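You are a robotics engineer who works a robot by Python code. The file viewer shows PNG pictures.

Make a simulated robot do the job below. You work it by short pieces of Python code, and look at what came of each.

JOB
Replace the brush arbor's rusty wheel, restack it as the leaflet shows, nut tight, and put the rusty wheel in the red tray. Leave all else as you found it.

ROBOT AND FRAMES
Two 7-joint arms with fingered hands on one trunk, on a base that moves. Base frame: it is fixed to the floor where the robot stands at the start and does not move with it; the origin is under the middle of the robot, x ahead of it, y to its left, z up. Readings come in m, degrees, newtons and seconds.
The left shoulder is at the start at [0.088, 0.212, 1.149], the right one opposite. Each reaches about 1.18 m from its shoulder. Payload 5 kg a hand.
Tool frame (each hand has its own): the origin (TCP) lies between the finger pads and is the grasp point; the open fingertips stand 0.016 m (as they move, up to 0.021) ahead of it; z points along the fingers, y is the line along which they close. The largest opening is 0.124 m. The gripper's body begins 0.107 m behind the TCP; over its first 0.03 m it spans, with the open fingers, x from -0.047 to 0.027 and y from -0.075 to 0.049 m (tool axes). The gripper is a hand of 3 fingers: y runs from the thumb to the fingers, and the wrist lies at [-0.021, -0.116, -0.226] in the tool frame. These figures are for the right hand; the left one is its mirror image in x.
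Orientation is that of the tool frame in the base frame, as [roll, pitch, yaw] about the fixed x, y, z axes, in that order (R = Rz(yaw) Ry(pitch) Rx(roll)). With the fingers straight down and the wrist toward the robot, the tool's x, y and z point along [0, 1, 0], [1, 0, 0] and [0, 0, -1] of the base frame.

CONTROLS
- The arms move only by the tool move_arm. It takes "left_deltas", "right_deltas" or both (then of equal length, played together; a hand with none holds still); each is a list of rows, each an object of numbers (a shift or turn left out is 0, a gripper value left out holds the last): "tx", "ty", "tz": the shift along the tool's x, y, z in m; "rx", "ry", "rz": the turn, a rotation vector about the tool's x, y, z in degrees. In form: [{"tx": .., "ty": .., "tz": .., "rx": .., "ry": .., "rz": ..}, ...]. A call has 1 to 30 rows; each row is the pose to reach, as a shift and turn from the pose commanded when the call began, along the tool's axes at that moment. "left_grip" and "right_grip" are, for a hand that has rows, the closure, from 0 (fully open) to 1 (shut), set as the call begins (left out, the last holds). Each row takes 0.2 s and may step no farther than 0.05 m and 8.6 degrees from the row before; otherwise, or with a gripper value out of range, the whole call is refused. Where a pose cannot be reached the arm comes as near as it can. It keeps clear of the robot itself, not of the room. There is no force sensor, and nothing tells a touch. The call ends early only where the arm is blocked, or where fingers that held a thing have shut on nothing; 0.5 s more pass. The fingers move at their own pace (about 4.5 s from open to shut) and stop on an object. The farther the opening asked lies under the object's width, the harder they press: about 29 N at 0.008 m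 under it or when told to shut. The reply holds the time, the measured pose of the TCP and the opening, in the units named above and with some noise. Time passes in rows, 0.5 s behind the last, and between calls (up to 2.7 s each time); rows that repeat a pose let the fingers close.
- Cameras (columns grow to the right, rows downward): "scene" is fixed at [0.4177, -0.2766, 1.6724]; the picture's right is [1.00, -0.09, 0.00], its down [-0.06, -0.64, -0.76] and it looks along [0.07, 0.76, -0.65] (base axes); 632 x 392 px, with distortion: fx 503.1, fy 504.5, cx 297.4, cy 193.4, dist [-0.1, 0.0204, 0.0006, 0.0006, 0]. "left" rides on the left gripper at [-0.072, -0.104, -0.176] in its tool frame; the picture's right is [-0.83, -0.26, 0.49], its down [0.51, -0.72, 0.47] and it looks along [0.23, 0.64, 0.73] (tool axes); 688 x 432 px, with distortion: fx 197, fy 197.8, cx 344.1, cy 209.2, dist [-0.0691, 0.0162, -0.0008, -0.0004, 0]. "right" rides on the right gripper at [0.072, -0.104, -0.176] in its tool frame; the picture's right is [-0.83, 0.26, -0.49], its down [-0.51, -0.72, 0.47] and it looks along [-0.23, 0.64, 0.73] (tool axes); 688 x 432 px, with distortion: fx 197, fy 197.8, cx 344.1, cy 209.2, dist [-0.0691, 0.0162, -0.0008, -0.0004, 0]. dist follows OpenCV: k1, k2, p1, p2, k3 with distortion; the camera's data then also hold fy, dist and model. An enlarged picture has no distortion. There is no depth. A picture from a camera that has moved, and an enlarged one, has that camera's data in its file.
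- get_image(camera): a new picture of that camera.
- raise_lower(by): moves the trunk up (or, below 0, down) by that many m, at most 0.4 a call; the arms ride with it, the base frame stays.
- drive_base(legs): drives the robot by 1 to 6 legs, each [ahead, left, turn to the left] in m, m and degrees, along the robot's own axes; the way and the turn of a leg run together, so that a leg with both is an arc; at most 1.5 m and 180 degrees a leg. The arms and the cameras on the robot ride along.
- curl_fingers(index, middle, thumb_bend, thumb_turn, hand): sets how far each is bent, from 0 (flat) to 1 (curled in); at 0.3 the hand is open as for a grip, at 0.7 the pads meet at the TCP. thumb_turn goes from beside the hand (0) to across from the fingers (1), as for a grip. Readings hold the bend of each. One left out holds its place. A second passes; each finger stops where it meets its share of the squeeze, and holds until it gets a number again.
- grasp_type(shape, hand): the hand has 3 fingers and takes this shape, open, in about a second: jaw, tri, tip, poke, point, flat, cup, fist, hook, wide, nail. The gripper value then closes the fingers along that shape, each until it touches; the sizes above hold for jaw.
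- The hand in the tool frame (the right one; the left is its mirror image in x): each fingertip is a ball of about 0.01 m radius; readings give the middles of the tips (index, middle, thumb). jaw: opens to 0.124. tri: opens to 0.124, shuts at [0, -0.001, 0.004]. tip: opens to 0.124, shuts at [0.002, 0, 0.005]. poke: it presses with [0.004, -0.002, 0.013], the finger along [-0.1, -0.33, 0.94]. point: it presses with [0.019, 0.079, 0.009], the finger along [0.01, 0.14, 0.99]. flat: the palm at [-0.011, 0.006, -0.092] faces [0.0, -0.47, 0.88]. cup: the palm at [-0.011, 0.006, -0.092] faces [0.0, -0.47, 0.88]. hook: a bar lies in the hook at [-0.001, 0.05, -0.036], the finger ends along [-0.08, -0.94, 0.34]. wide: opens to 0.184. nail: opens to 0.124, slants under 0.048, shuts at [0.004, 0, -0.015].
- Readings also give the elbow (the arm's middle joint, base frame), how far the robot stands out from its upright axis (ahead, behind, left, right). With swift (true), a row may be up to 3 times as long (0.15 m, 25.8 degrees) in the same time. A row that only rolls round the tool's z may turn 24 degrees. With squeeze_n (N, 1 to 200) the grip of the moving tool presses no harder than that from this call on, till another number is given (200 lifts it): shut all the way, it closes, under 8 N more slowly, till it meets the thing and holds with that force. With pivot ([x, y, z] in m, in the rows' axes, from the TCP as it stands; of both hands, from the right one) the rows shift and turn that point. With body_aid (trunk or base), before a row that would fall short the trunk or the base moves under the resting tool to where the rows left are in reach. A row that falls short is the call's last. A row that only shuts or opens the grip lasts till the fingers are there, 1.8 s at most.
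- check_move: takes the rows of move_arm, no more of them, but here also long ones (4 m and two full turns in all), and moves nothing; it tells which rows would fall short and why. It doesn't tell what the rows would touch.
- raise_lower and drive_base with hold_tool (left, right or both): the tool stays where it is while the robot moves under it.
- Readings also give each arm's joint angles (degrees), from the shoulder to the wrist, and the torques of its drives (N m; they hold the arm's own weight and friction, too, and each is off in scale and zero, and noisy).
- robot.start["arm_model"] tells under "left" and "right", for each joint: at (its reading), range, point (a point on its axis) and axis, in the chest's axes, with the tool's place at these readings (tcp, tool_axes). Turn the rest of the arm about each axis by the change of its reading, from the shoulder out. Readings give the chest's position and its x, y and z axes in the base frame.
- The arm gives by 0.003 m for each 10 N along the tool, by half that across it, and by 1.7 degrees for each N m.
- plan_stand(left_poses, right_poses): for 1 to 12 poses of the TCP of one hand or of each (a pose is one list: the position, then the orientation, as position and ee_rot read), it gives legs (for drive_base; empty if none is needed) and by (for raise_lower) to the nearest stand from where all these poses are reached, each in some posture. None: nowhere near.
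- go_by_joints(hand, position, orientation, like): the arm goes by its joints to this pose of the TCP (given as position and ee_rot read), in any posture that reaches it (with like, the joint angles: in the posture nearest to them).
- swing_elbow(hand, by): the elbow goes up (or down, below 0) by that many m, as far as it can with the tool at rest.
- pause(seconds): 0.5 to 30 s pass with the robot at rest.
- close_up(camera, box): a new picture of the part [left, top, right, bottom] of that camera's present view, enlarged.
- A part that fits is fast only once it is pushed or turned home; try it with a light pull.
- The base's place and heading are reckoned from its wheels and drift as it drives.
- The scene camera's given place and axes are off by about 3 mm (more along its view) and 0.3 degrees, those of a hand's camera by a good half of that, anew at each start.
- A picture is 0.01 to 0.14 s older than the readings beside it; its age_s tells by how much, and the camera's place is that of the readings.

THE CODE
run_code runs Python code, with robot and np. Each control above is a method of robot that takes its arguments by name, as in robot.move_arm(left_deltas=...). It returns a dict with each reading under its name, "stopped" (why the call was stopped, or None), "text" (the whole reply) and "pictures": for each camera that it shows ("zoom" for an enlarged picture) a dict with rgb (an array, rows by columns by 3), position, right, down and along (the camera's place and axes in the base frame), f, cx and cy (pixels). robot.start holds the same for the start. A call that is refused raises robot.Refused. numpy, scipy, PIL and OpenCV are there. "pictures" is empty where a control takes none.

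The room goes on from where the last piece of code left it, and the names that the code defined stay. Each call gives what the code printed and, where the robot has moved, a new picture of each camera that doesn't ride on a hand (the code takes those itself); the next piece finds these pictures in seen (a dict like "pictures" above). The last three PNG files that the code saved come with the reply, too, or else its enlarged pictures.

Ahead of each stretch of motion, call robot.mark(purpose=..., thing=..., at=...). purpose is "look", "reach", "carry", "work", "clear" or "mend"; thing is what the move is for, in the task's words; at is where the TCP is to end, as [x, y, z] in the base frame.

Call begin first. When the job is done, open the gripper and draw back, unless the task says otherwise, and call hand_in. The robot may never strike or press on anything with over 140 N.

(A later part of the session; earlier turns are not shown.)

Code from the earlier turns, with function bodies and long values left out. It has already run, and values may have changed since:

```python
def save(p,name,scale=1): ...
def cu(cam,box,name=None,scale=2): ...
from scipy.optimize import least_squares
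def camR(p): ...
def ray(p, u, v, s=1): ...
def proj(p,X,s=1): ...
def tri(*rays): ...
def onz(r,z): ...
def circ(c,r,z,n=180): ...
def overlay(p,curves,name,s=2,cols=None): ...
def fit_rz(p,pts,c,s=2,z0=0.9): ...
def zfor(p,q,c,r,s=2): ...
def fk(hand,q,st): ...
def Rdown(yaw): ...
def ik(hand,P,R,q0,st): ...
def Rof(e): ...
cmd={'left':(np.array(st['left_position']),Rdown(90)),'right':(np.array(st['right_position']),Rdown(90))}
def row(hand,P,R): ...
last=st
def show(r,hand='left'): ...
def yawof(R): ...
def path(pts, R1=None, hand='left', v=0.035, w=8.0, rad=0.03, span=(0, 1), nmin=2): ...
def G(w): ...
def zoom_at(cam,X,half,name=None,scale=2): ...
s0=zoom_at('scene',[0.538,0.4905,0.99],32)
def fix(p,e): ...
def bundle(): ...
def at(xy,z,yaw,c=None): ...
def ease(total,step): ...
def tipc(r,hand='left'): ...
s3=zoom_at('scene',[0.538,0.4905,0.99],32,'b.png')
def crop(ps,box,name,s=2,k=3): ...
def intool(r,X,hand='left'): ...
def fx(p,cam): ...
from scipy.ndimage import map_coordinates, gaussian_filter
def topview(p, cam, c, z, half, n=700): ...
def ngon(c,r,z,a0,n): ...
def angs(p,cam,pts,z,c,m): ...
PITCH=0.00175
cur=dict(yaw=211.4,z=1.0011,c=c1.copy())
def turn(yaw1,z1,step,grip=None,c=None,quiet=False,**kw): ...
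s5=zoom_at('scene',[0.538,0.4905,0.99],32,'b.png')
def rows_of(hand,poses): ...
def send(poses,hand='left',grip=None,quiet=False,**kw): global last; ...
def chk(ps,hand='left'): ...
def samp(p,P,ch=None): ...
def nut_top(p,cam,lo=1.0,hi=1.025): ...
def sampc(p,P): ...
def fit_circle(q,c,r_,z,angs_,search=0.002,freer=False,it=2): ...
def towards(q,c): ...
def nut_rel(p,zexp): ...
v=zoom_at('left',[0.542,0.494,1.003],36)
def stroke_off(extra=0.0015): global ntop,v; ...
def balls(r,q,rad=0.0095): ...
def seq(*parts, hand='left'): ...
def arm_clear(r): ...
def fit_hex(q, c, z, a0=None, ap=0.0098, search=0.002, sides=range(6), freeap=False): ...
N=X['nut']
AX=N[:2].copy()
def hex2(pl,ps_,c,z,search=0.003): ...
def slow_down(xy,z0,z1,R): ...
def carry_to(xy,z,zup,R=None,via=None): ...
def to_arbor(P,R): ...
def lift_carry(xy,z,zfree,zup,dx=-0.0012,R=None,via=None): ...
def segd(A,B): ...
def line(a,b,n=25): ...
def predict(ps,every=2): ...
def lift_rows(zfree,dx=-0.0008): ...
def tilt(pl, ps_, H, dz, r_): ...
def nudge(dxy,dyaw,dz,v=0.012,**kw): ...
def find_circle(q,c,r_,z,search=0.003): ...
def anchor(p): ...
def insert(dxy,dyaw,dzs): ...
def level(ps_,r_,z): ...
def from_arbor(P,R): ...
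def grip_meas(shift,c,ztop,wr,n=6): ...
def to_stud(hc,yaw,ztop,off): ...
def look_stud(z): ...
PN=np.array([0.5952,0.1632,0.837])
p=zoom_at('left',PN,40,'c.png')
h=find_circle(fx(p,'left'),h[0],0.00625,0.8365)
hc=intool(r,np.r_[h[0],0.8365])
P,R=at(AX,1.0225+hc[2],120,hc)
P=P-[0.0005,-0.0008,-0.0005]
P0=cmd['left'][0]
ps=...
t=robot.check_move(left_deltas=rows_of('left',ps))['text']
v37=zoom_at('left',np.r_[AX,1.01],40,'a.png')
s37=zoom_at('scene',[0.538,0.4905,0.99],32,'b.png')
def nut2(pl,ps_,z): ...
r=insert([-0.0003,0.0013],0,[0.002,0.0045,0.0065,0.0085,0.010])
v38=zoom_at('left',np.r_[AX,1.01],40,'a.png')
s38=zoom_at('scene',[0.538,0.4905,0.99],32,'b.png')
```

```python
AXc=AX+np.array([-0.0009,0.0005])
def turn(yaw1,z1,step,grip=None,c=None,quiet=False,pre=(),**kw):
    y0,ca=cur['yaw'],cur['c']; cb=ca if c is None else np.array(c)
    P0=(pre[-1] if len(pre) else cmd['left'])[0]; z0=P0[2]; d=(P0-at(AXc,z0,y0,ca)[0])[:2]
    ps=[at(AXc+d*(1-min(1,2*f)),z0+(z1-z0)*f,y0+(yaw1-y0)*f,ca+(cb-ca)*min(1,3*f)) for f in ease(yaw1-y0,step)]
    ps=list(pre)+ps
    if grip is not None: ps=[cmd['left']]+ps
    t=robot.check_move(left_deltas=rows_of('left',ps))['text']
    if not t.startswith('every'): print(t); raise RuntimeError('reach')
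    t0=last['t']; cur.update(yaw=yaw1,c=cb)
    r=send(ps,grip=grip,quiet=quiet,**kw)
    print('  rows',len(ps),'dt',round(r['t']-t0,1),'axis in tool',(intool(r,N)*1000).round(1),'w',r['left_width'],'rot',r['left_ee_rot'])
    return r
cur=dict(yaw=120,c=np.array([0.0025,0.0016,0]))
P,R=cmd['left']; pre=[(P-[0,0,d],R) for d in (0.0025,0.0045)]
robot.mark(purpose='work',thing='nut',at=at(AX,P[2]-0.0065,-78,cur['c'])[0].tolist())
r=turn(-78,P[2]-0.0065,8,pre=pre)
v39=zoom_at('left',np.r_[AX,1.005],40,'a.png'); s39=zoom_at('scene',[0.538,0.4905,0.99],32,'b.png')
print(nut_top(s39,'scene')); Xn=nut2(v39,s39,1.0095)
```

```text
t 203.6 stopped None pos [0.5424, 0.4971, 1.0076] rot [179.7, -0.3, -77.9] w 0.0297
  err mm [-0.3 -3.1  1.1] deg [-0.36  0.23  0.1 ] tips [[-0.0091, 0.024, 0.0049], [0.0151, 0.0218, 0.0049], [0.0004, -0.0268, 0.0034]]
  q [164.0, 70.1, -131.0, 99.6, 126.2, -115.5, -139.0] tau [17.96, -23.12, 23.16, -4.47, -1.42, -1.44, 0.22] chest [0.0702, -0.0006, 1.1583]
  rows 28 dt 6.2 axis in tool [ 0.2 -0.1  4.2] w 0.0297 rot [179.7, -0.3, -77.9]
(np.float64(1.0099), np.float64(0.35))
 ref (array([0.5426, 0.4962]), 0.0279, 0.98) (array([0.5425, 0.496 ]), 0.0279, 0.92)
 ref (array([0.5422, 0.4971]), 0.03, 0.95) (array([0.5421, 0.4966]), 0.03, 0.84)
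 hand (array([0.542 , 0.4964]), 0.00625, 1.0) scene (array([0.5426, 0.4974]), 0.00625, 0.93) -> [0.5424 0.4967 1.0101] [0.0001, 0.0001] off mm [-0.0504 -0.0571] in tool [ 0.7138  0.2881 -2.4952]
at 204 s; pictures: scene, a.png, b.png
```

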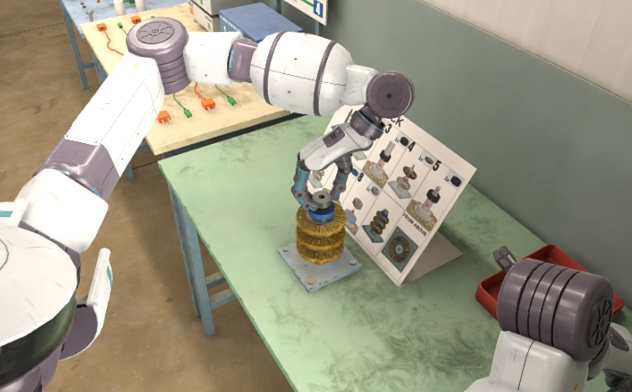

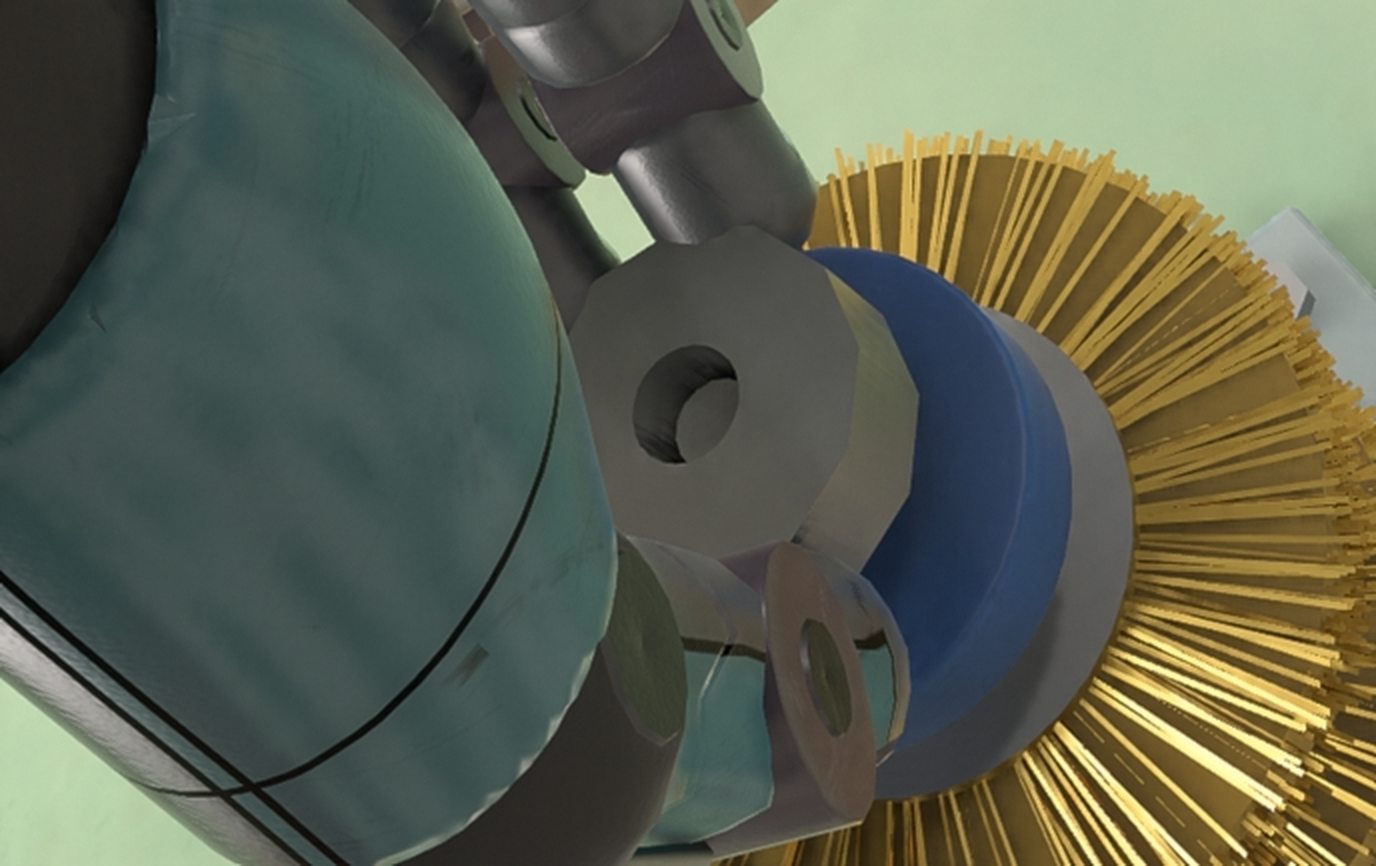

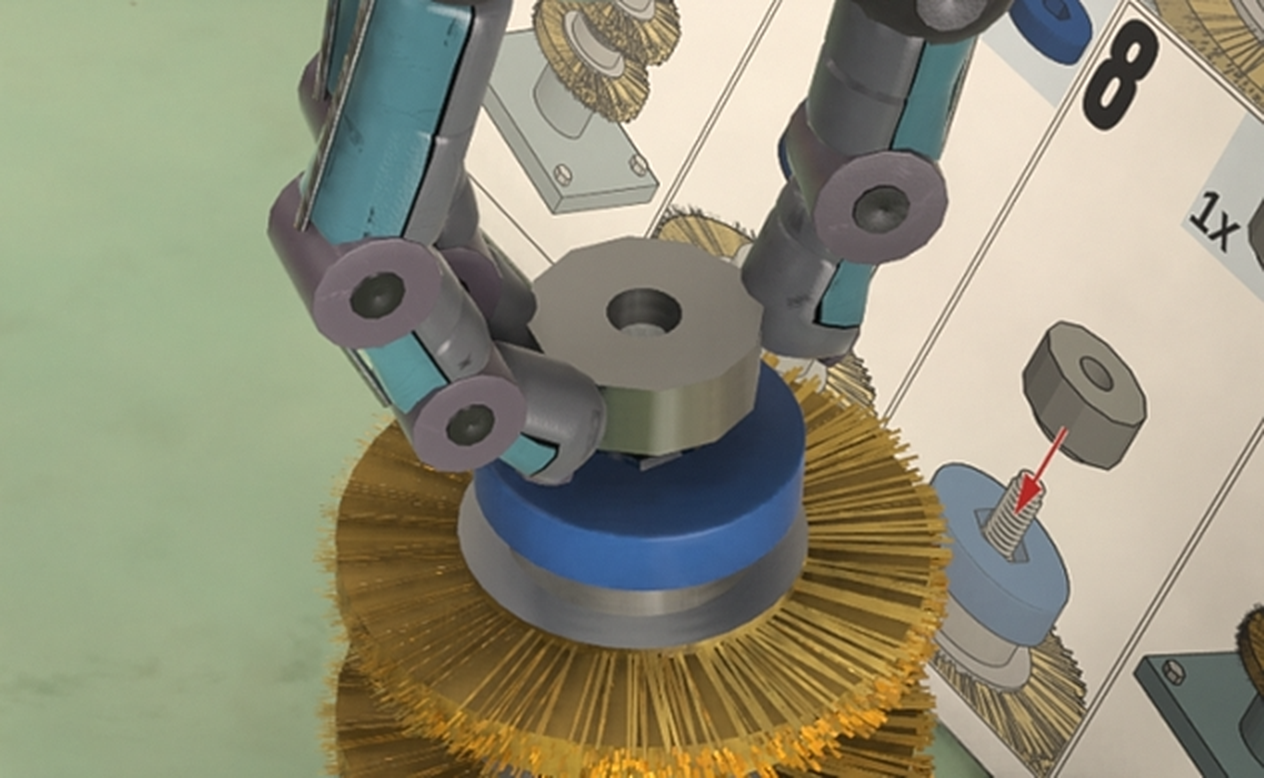

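```python
ntop=1.0099; CT=np.array([0.002,0.0004,0]); AXc=AX+np.array([-0.0009,0.0003])
def stroke_on(y0=166,y1=-78,**kw):
    global ntop,v,s
    z=max(ntop-0.003,1.0008)
    robot.mark(purpose='reach',thing='nut',at=at(AX,z,y0,CT)[0].tolist())
    turn(y0,z,20,grip=G(0.056),c=CT,quiet=True)
    dz=PITCH*(y0-y1)/360; z1=max(z-dz-0.0003,1.0002)
    robot.mark(purpose='work',thing='nut',at=at(AX,z1,y1,CT)[0].tolist())
    turn(y1,z1,10,grip=1,quiet=True,**kw)
    v=zoom_at('left',np.r_[AX,1.003],40,'a.png'); s=zoom_at('scene',[0.538,0.4905,0.99],32,'b.png')
    m=nut_top(s,'scene',lo=0.995); d=m[0]-(ntop-dz); print(' top',m,'dev',round(d,4),last['left_position'],last['left_joint torques']); ntop=m[0]
    return d
for i in range(3):
    if abs(stroke_on())>0.00035: break
```

```text
rows 15 dt 4.6 axis in tool [ 1.8 -1.   2.9] w 0.0572 rot [179.9, 0.1, 166.0]
  rows 27 dt 7.5 axis in tool [ 1.6 -0.1  2.2] w 0.0307 rot [179.7, -0.2, -78.1]
 top (np.float64(1.0087), np.float64(0.32)) dev -0.0 [0.5421, 0.4984, 1.0056] [18.72, -24.65, 24.06, -1.6, 0.42, -1.05, 0.07]
  rows 15 dt 4.9 axis in tool [ 2.9 -0.7  2. ] w 0.0546 rot [-180.0, 0.3, 166.2]
  rows 27 dt 7.3 axis in tool [ 1.6 -0.6  0.2] w 0.0285 rot [180.0, -0.4, -78.1]
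 top (np.float64(1.0075), np.float64(0.29)) dev -0.0 [0.5416, 0.4983, 1.0036] [17.75, -23.86, 23.64, -3.0, -0.67, -1.72, 0.19]
  rows 15 dt 4.5 axis in tool [ 2.2 -0.6  2. ] w 0.0559 rot [-179.8, -0.1, 166.3]
  rows 27 dt 7.7 axis in tool [ 1.6 -1.3  0.5] w 0.0292 rot [179.8, -0.3, -78.1]
 top (np.float64(1.0063), np.float64(0.33)) dev -0.0 [0.5409, 0.4982, 1.0039] [16.19, -23.46, 23.72, -2.23, 0.19, -0.5, 0.16]
at 240 s; pictures: scene, a.png, b.png
```

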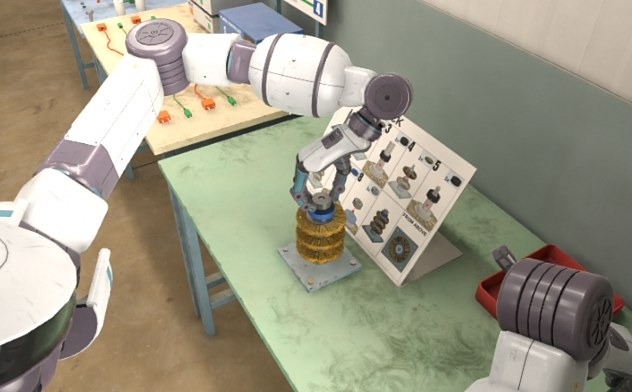

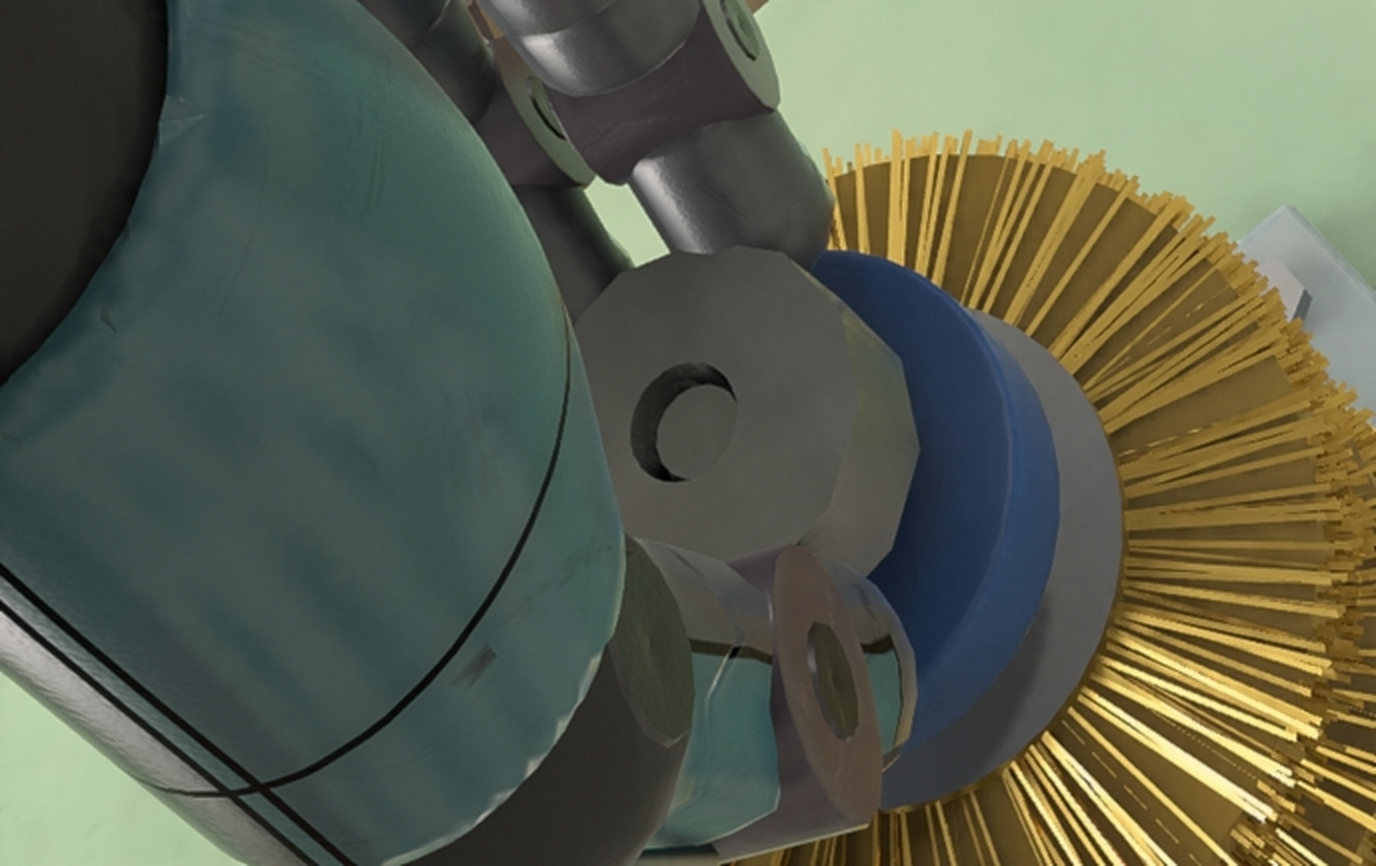

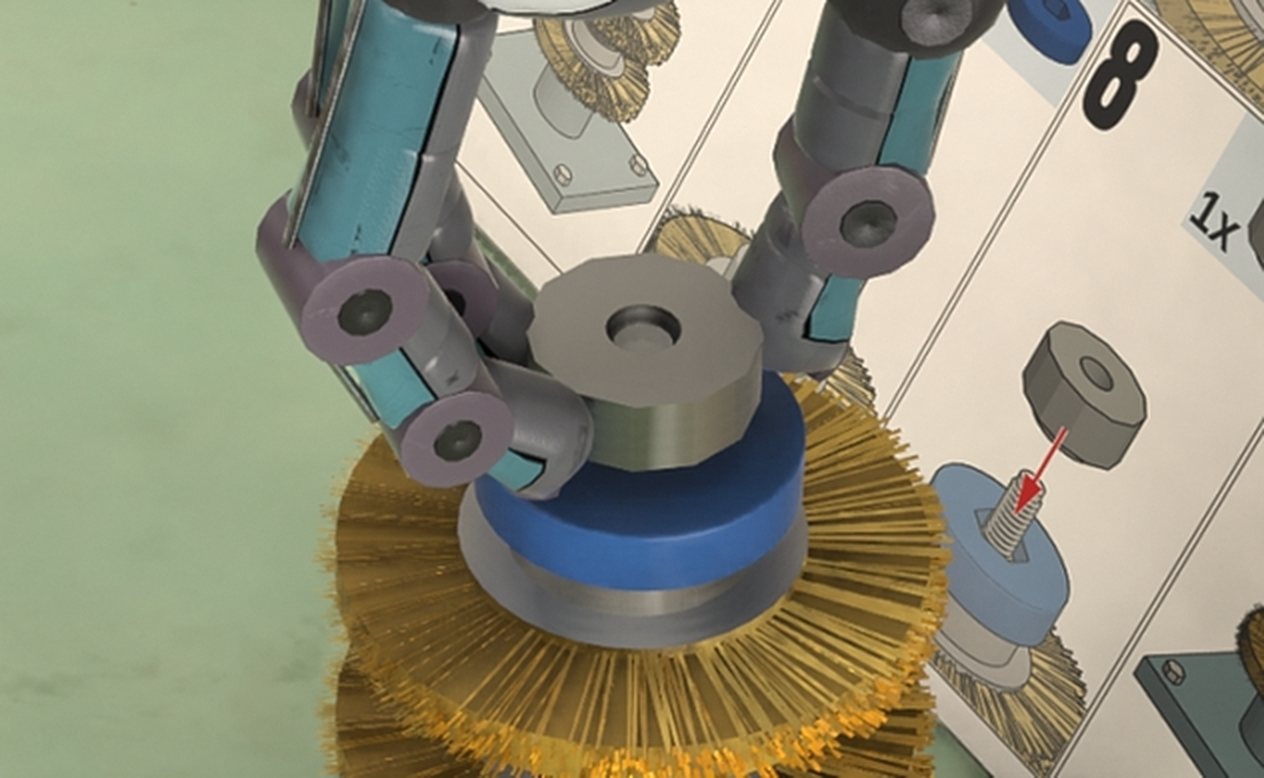

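```python
for i in range(3):
    if abs(stroke_on())>0.00035: break
```

```text
rows 15 dt 4.6 axis in tool [ 0.8 -0.1  0.1] w 0.0565 rot [-179.7, 0.3, 166.2]
  rows 27 dt 7.4 axis in tool [ 0.6 -1.  -1. ] w 0.0278 rot [179.9, -0.5, -78.2]
 top (np.float64(1.0051), np.float64(0.36)) dev -0.0 [0.5414, 0.4973, 1.0024] [17.72, -22.47, 23.87, -3.6, -0.95, -1.63, 0.08]
  rows 15 dt 4.6 axis in tool [ 2.5  0.8 -2.2] w 0.056 rot [-179.9, 0.2, 166.2]
  rows 27 dt 7.6 axis in tool [ 2.8 -0.9 -2.7] w 0.0279 rot [179.9, -0.2, -77.6]
 top (np.float64(1.0039), np.float64(0.53)) dev -0.0 [0.5411, 0.4994, 1.0007] [17.33, -23.68, 22.35, -2.73, 0.13, -0.87, -0.01]
  rows 15 dt 4.6 axis in tool [ 2.8 -1.5 -2.4] w 0.0566 rot [-179.8, 0.3, 166.0]
  rows 27 dt 7.3 axis in tool [  1.7 -10.9  -3.7] w 0.0076 rot [179.8, -0.1, -77.6]
 top (np.float64(1.0037), np.float64(0.53)) dev 0.001 [0.5315, 0.4962, 0.9997] [23.18, -29.21, 33.05, -9.3, -5.36, 4.83, -0.32]
at 276 s; pictures: scene, a.png, b.png
```

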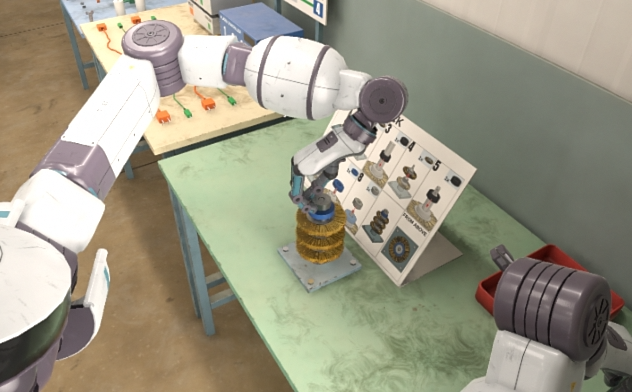

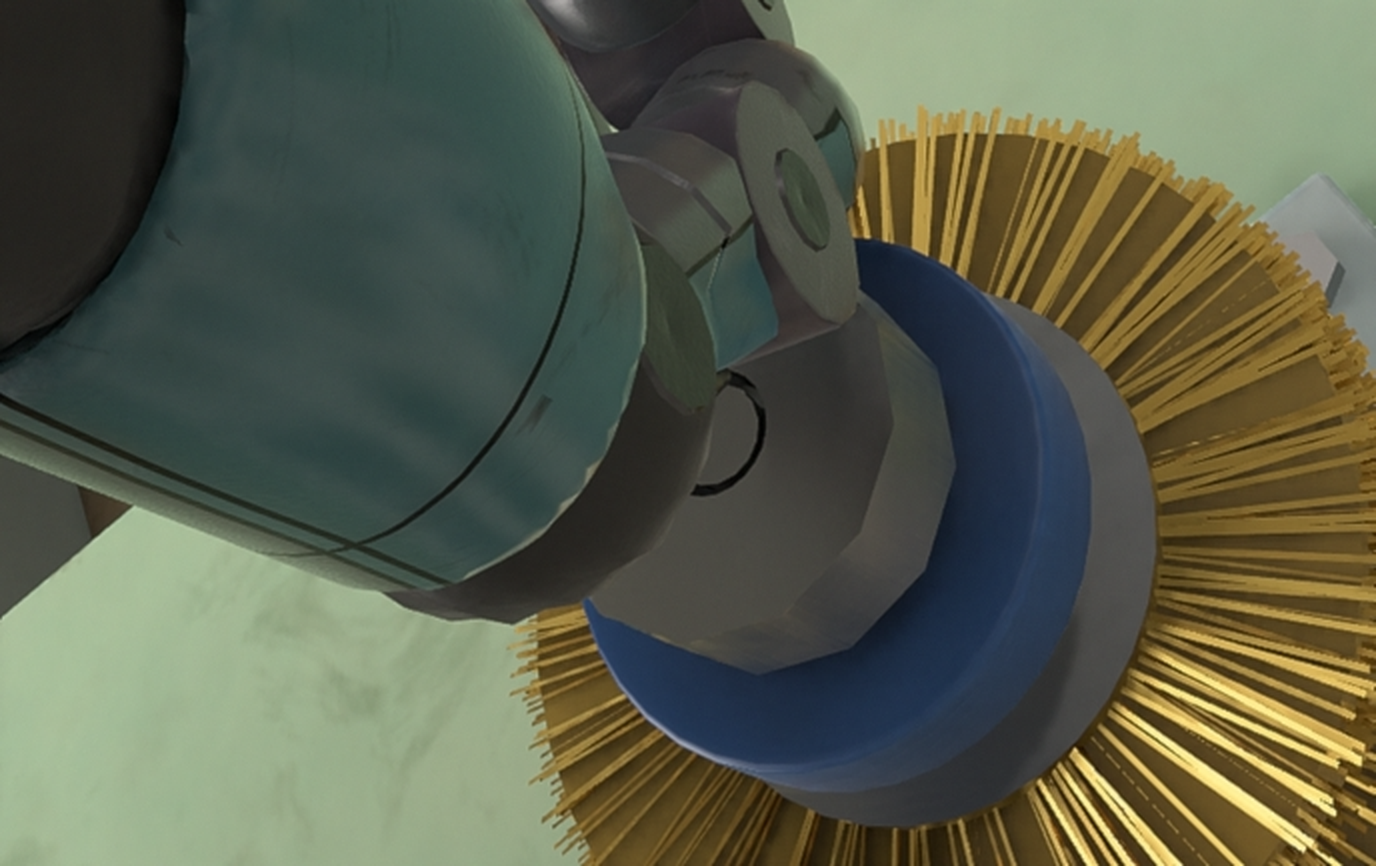

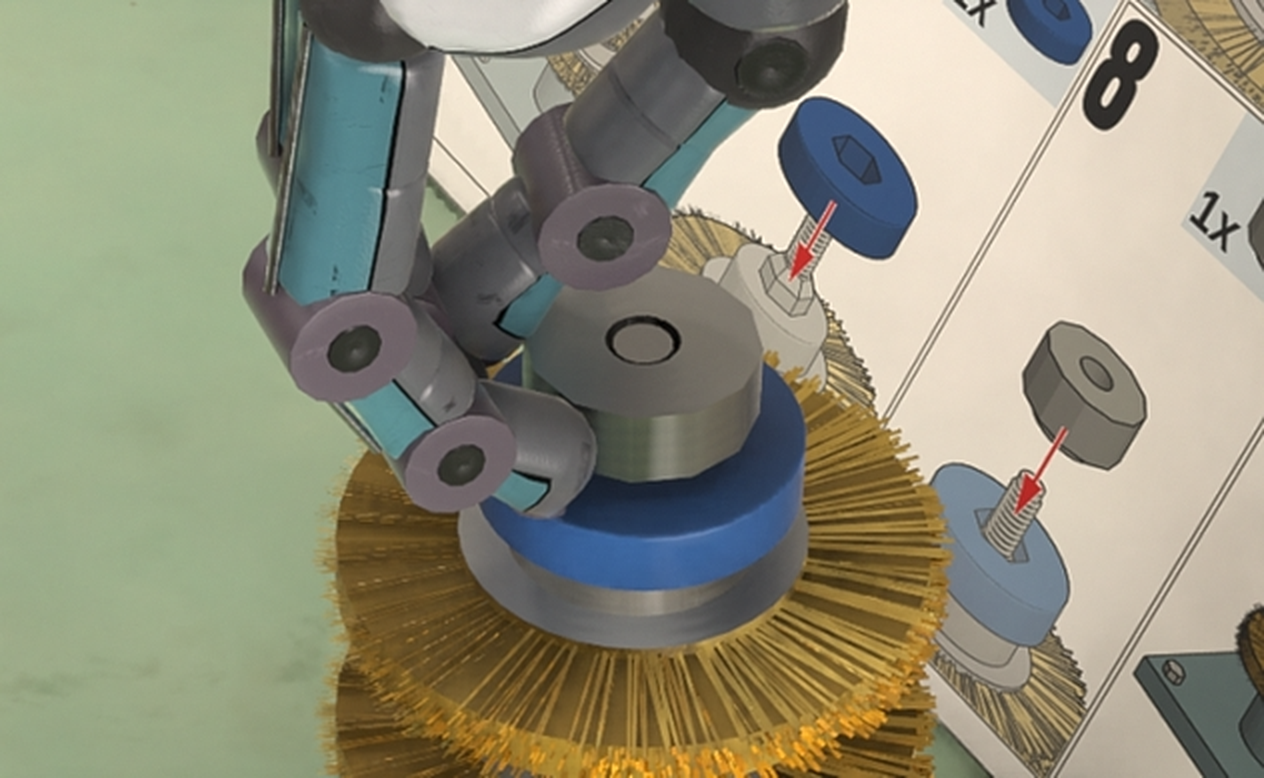

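```python
print(last['text']); print(cmd['left'])
q=fx(s,'scene'); overlay(q,balls(last,q),'b.png')
sL=zoom_at('scene',[0.538,0.4905,0.95],60,'c.png')
for t in last['left_fingertips']: print((np.array(last['left_position'])+Rof(last['left_ee_rot'])@t-N)*1000)
ql=fx(v,'left'); print(fit_circle(ql,N,0.03,0.9615,towards(ql,N)+np.arange(-55,56,3),search=0.004))
crop([s0,s],[510,240,780,500],'a.png')
```

```text
t: 276.2
left_position: [0.5315, 0.4962, 0.9997]
left_ee_rot: [179.8, -0.1, -77.6]
left_width: 0.0076
left_shape: jaw
left_bend: [0.61, 0.7, 0.78, 0.99]
left_fingertips: [[-0.0082, 0.0213, 0.0066], [0.0159, 0.0106, 0.0041], [-0.013, 0.0134, -0.0078]]
left_joint angles: [163.6, 71.3, -131.0, 101.2, 125.6, -115.0, -138.1]
left_joint torques: [23.18, -29.21, 33.05, -9.3, -5.36, 4.83, -0.32]
left_elbow: [0.2389, 0.6594, 1.2465]
right_position: [0.8008, 0.0122, 1.0661]
right_ee_rot: [179.8, -0.2, 90.0]
right_width: 0.1238
right_shape: jaw
right_bend: [0.3, 0.3, 0.3, 0.97]
right_fingertips: [[0.0104, 0.0716, 0.004], [-0.0153, 0.0712, 0.0053], [0.0002, -0.0724, 0.0027]]
right_joint angles: [97.7, 9.9, -36.4, 99.5, 26.0, -115.1, 41.8]
right_joint torques: [41.33, -3.25, 12.21, 6.97, -0.6, 0.91, 0.13]
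right_elbow: [0.5306, -0.2693, 0.9728]
left joints allow a turn about the tool's z of: [10.0, -250.0]
trunk travel left (down, up): [-0.34, 0.223]
robot x, y, heading: [0.0028, -0.001, 0.1]
stands out: [0.897, 0.289, 0.741, 0.355]
chest position: [0.0674, -0.0008, 1.159]
chest axes: [[0.8403, 0.0008, -0.5422], [-0.0003, 1.0, 0.001], [0.5422, -0.0006, 0.8403]]
(array([0.5416, 0.4992, 1.0002]), array([[ 0.2079, -0.9781, -0.    ],
       [-0.9781, -0.2079, -0.    ],
       [ 0.    ,  0.    , -1.    ]]))
[-33.6347   2.727  -10.2031]
[-18.0016 -18.507   -7.6984]
[-26.906    9.1467   4.1608]
(array([0.5435, 0.497 ]), 0.03, 0.78)
at 276 s; pictures: b.png, c.png, a.png
```

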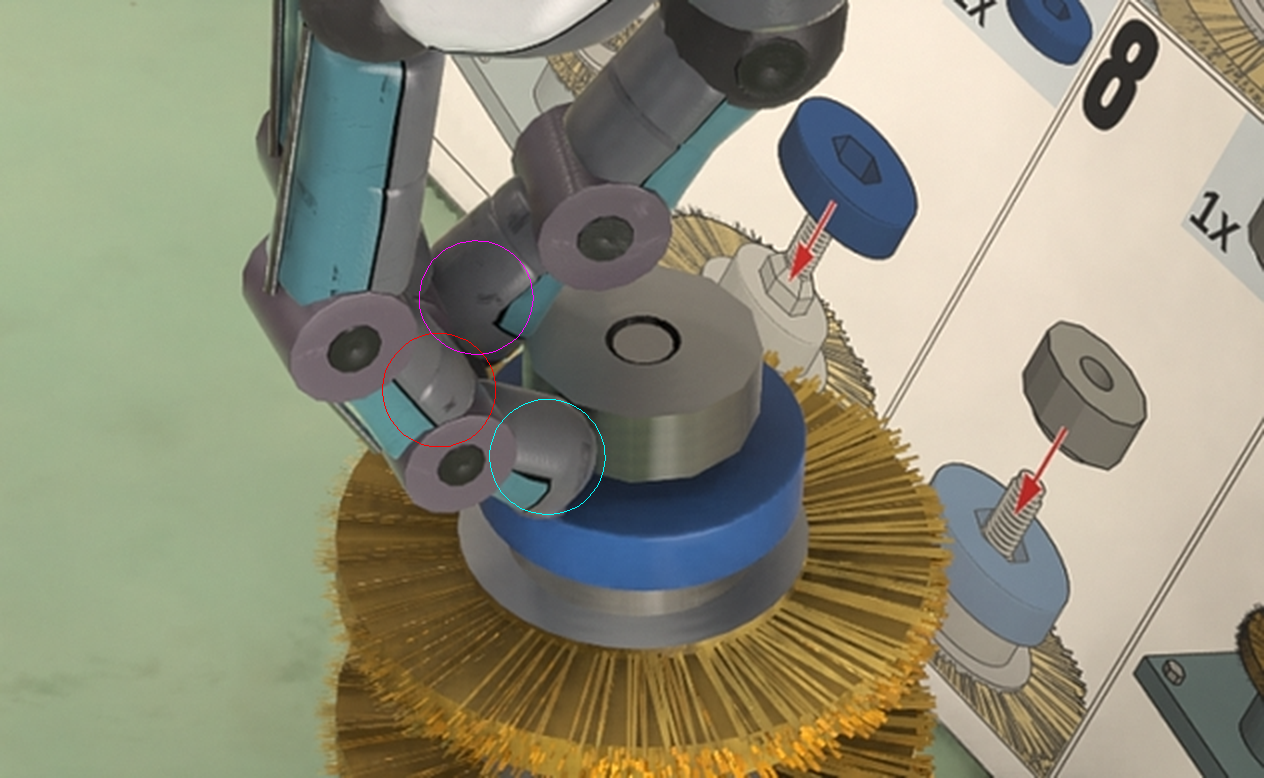

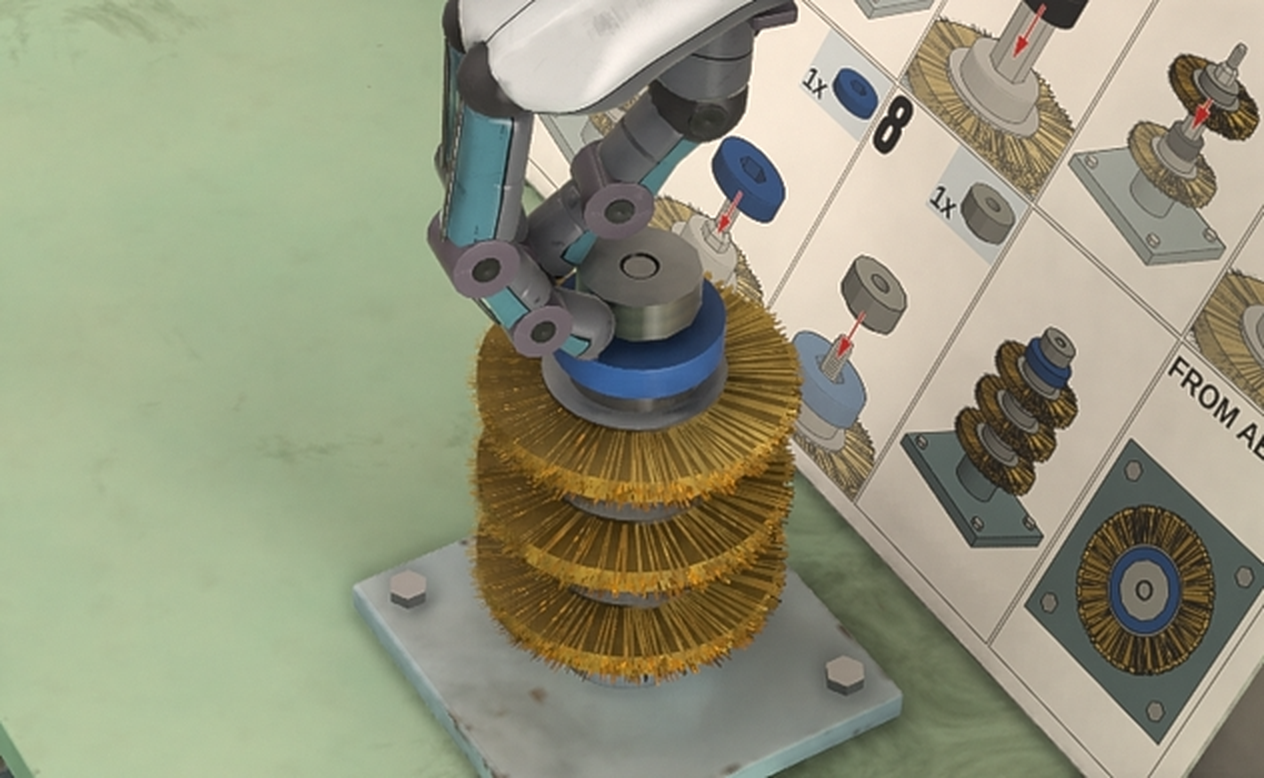

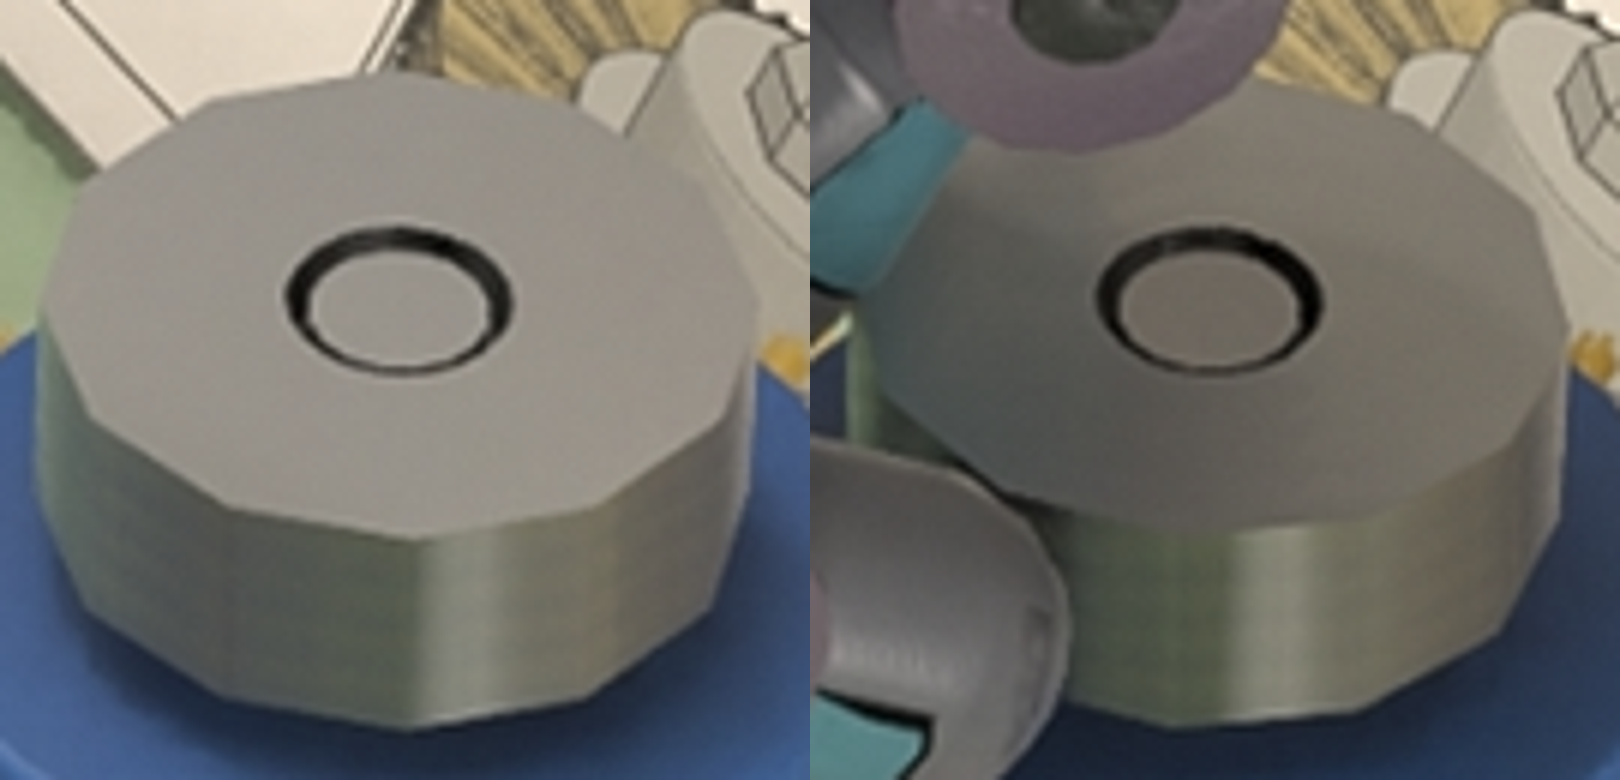

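```python
P,R=cmd['left']
ps=[(P+np.array(d)*0.001,Rdown(y)) for d,y in (((-7,-2,1),-78),((-11,-3,6),-78),((-11,-3,14),-76),((-7,-2,22),-70),((-3,-1,27),-63))]
t=robot.check_move(left_deltas=rows_of('left',ps))['text']; print(t); assert t.startswith('every')
robot.mark(purpose='mend',thing='nut',at=ps[-1][0].tolist())
try: r=send(ps)
except RuntimeError: cmd['left']=(np.array(last['left_position']),Rof(last['left_ee_rot']))
s40=zoom_at('scene',[0.538,0.4905,0.99],32,'b.png')
```

```text
every row is in reach
left fingertips at the last pose, as now bent (base frame): [[0.517, 0.496, 1.02], [0.537, 0.479, 1.023], [0.522, 0.504, 1.035]]
t 277.9 stopped stopped in row 5 (left hand): the held thing left the tool; the commanded pose is now the measured one pos [0.539, 0.4966, 1.0271] rot [180.0, 0.0, -62.8] w 0.0003
  err mm [ 0.4 -1.6 -0.1] deg [-0.   0.   0.2] tips [[-0.0088, 0.007, 0.0053], [0.0148, 0.0058, 0.0054], [-0.0009, -0.0101, 0.0042]]
  q [163.3, 73.2, -126.3, 98.3, 130.8, -114.3, -124.5] tau [17.03, -23.46, 23.88, -2.76, 1.04, -0.97, 0.04] chest [0.0705, -0.0007, 1.1585]
t: 277.9
left_position: [0.539, 0.4966, 1.0271]
left_ee_rot: [180.0, 0.0, -62.8]
left_width: 0.0003
left_shape: jaw
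left_bend: [0.7, 0.71, 0.7, 1.0]
left_fingertips: [[-0.0088, 0.007, 0.0053], [0.0148, 0.0058, 0.0054], [-0.0009, -0.0101, 0.0042]]
left_joint angles: [163.3, 73.2, -126.3, 98.3, 130.8, -114.3, -124.5]
left_joint torques: [17.03, -23.46, 23.88, -2.76, 1.04, -0.97, 0.04]
left_elbow: [0.229, 0.6617, 1.24]
right_position: [0.806, 0.0125, 1.0642]
right_ee_rot: [-179.9, 0.0, 90.0]
right_width: 0.1238
right_shape: jaw
right_bend: [0.3, 0.3, 0.3, 0.97]
right_fingertips: [[0.0104, 0.0716, 0.004], [-0.0153, 0.0712, 0.0053], [0.0002, -0.0724, 0.0027]]
right_joint angles: [97.8, 9.9, -36.3, 99.5, 26.1, -115.1, 41.8]
right_joint torques: [41.82, -3.91, 12.03, 7.39, -0.52, 0.95, 0.16]
right_elbow: [0.5307, -0.2722, 0.9719]
left joints allow a turn about the tool's z of: [10.0, -230.0]
trunk travel left (down, up): [-0.34, 0.224]
robot x, y, heading: [0.0029, -0.001, 0.1]
stands out: [0.9, 0.287, 0.744, 0.354]
chest position: [0.0705, -0.0007, 1.1585]
chest axes: [[0.8379, 0.0, -0.5458], [0.0, 1.0, -0.0001], [0.5458, 0.0001, 0.8379]]
stopped in row 5 (left hand): the held thing left the tool; the commanded pose is now the measured one
at 278 s; pictures: scene, b.png
```

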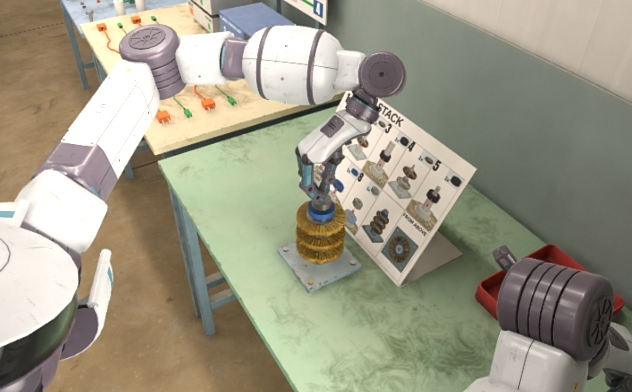

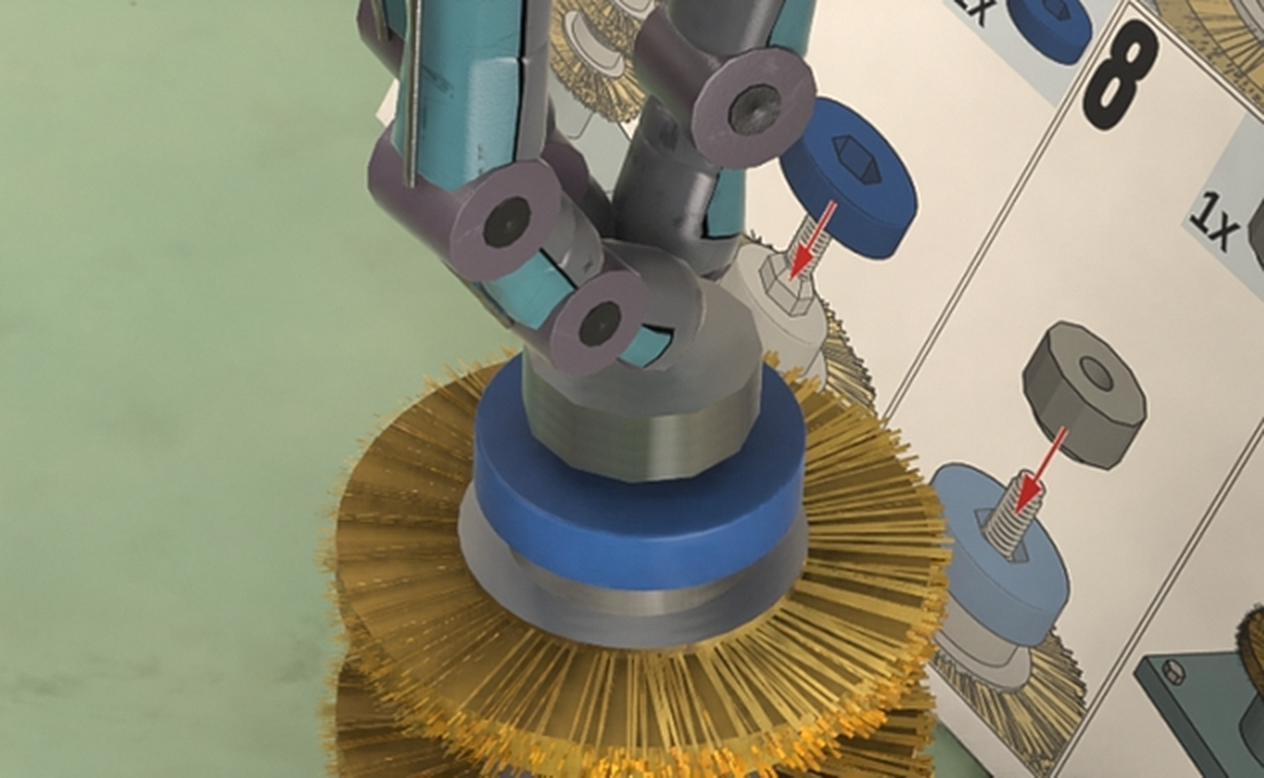

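```python
def nut_pose(p):
    # angle (mod 30) and height from the nut's lower outline against the blue flange, scene camera
    q=fx(p,'scene'); c=np.array([0.5425,0.4967]); a=np.radians(towards(q,c)+np.arange(-42,43,1.0)); u=np.c_[np.cos(a),np.sin(a)]; z=0.9895
    ds=np.arange(0.0175,0.0225,0.00005); P=(c+u[:,None]*ds[None,:,None]).reshape(-1,2)
    I=sampc(q,np.c_[P,np.full(len(P),z)]).reshape(len(a),len(ds),3)[...,0]
    rr_=ds[gaussian_filter(I,(0,5),order=(0,1),mode='nearest').argmin(1)]; pts=np.c_[c+u*rr_[:,None],np.full(len(a),z)]
    def f(x):
        w=q['position']+(pts-q['position'])*(x[1]*0.001+z-q['position'][2])/(z-q['position'][2]); d=w[:,:2]-c
        th=(np.degrees(np.arctan2(d[:,1],d[:,0]))-x[0])%30-15
        return (np.linalg.norm(d,axis=1)*np.cos(np.radians(th))-0.0192)*1000
    o=min((least_squares(f,[a0,0],loss='soft_l1',f_scale=0.1) for a0 in range(0,30,5)),key=lambda o:o.cost)
    return round(o.x[0]%30,1),round(z+o.x[1]*0.001,5),round(o.cost,3)
print('start',nut_pose(s0),'after 1st 120',nut_pose(s3),'after 240',nut_pose(s5),'now',nut_pose(s40))
a0=nut_pose(s40)[0]; yG=90+(a0+15-3.3)%30; print(yG)
AXc=AX+np.array([0.0,0.0003])
P0,R0=cmd['left']; y0=yawof(R0); d=(P0-at(AXc,P0[2],y0,CT)[0])[:2]
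ps=[at(AXc+d*(1-f),P0[2]-0.003*f,y0+(yG-y0)*f,CT) for f in ease(yG-y0,8.3)]+[at(AXc,z,yG,CT) for z in (1.015,1.005,1.0008)]
t=robot.check_move(left_deltas=rows_of('left',ps))['text']; print(len(ps),t); assert t.startswith('every')
robot.mark(purpose='reach',thing='nut',at=ps[-1][0].tolist())
r=send(ps,grip=G(0.058))
v41=zoom_at('left',np.r_[AX,1.003],40,'a.png'); s41=zoom_at('scene',[0.538,0.4905,0.99],32,'b.png')
h=find_circle(fx(v41,'left'),N,0.00625,1.0036); print(h,intool(r,np.r_[h[0],1.0036]),nut_pose(s41))
```

```text
start (np.float64(24.7), np.float64(0.98986), np.float64(0.129)) after 1st 120 (np.float64(14.3), np.float64(0.99042), np.float64(0.15)) after 240 (np.float64(9.5), np.float64(0.99089), np.float64(0.117)) now (np.float64(18.1), np.float64(0.98985), np.float64(0.103))
119.8
26 every row is in reach
left fingertips at the last pose, as now bent (base frame): [[0.553, 0.492, 0.996], [0.541, 0.512, 0.996], [0.534, 0.491, 0.997]]
t 283.5 stopped None pos [0.5429, 0.4972, 0.9994] rot [-180.0, 0.3, 119.7] w 0.0569
  err mm [-0.3  1.9 -1.4] deg [-0.26 -0.15 -0.1 ] tips [[-0.0085, 0.0377, 0.0043], [0.0161, 0.0394, 0.0052], [0.0001, -0.04, 0.0036]]
  q [139.8, 97.3, -93.6, 133.6, 64.0, -85.1, 65.0] tau [7.46, -12.01, 23.78, -0.78, -1.02, 1.11, 0.29] chest [0.0706, -0.0008, 1.1588]
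(array([0.5427, 0.4971]), 0.00625, 1.0) [ 0.     -0.0002 -0.0042] (np.float64(18.1), np.float64(0.98985), np.float64(0.098))
at 284 s; pictures: scene, a.png, b.png
```

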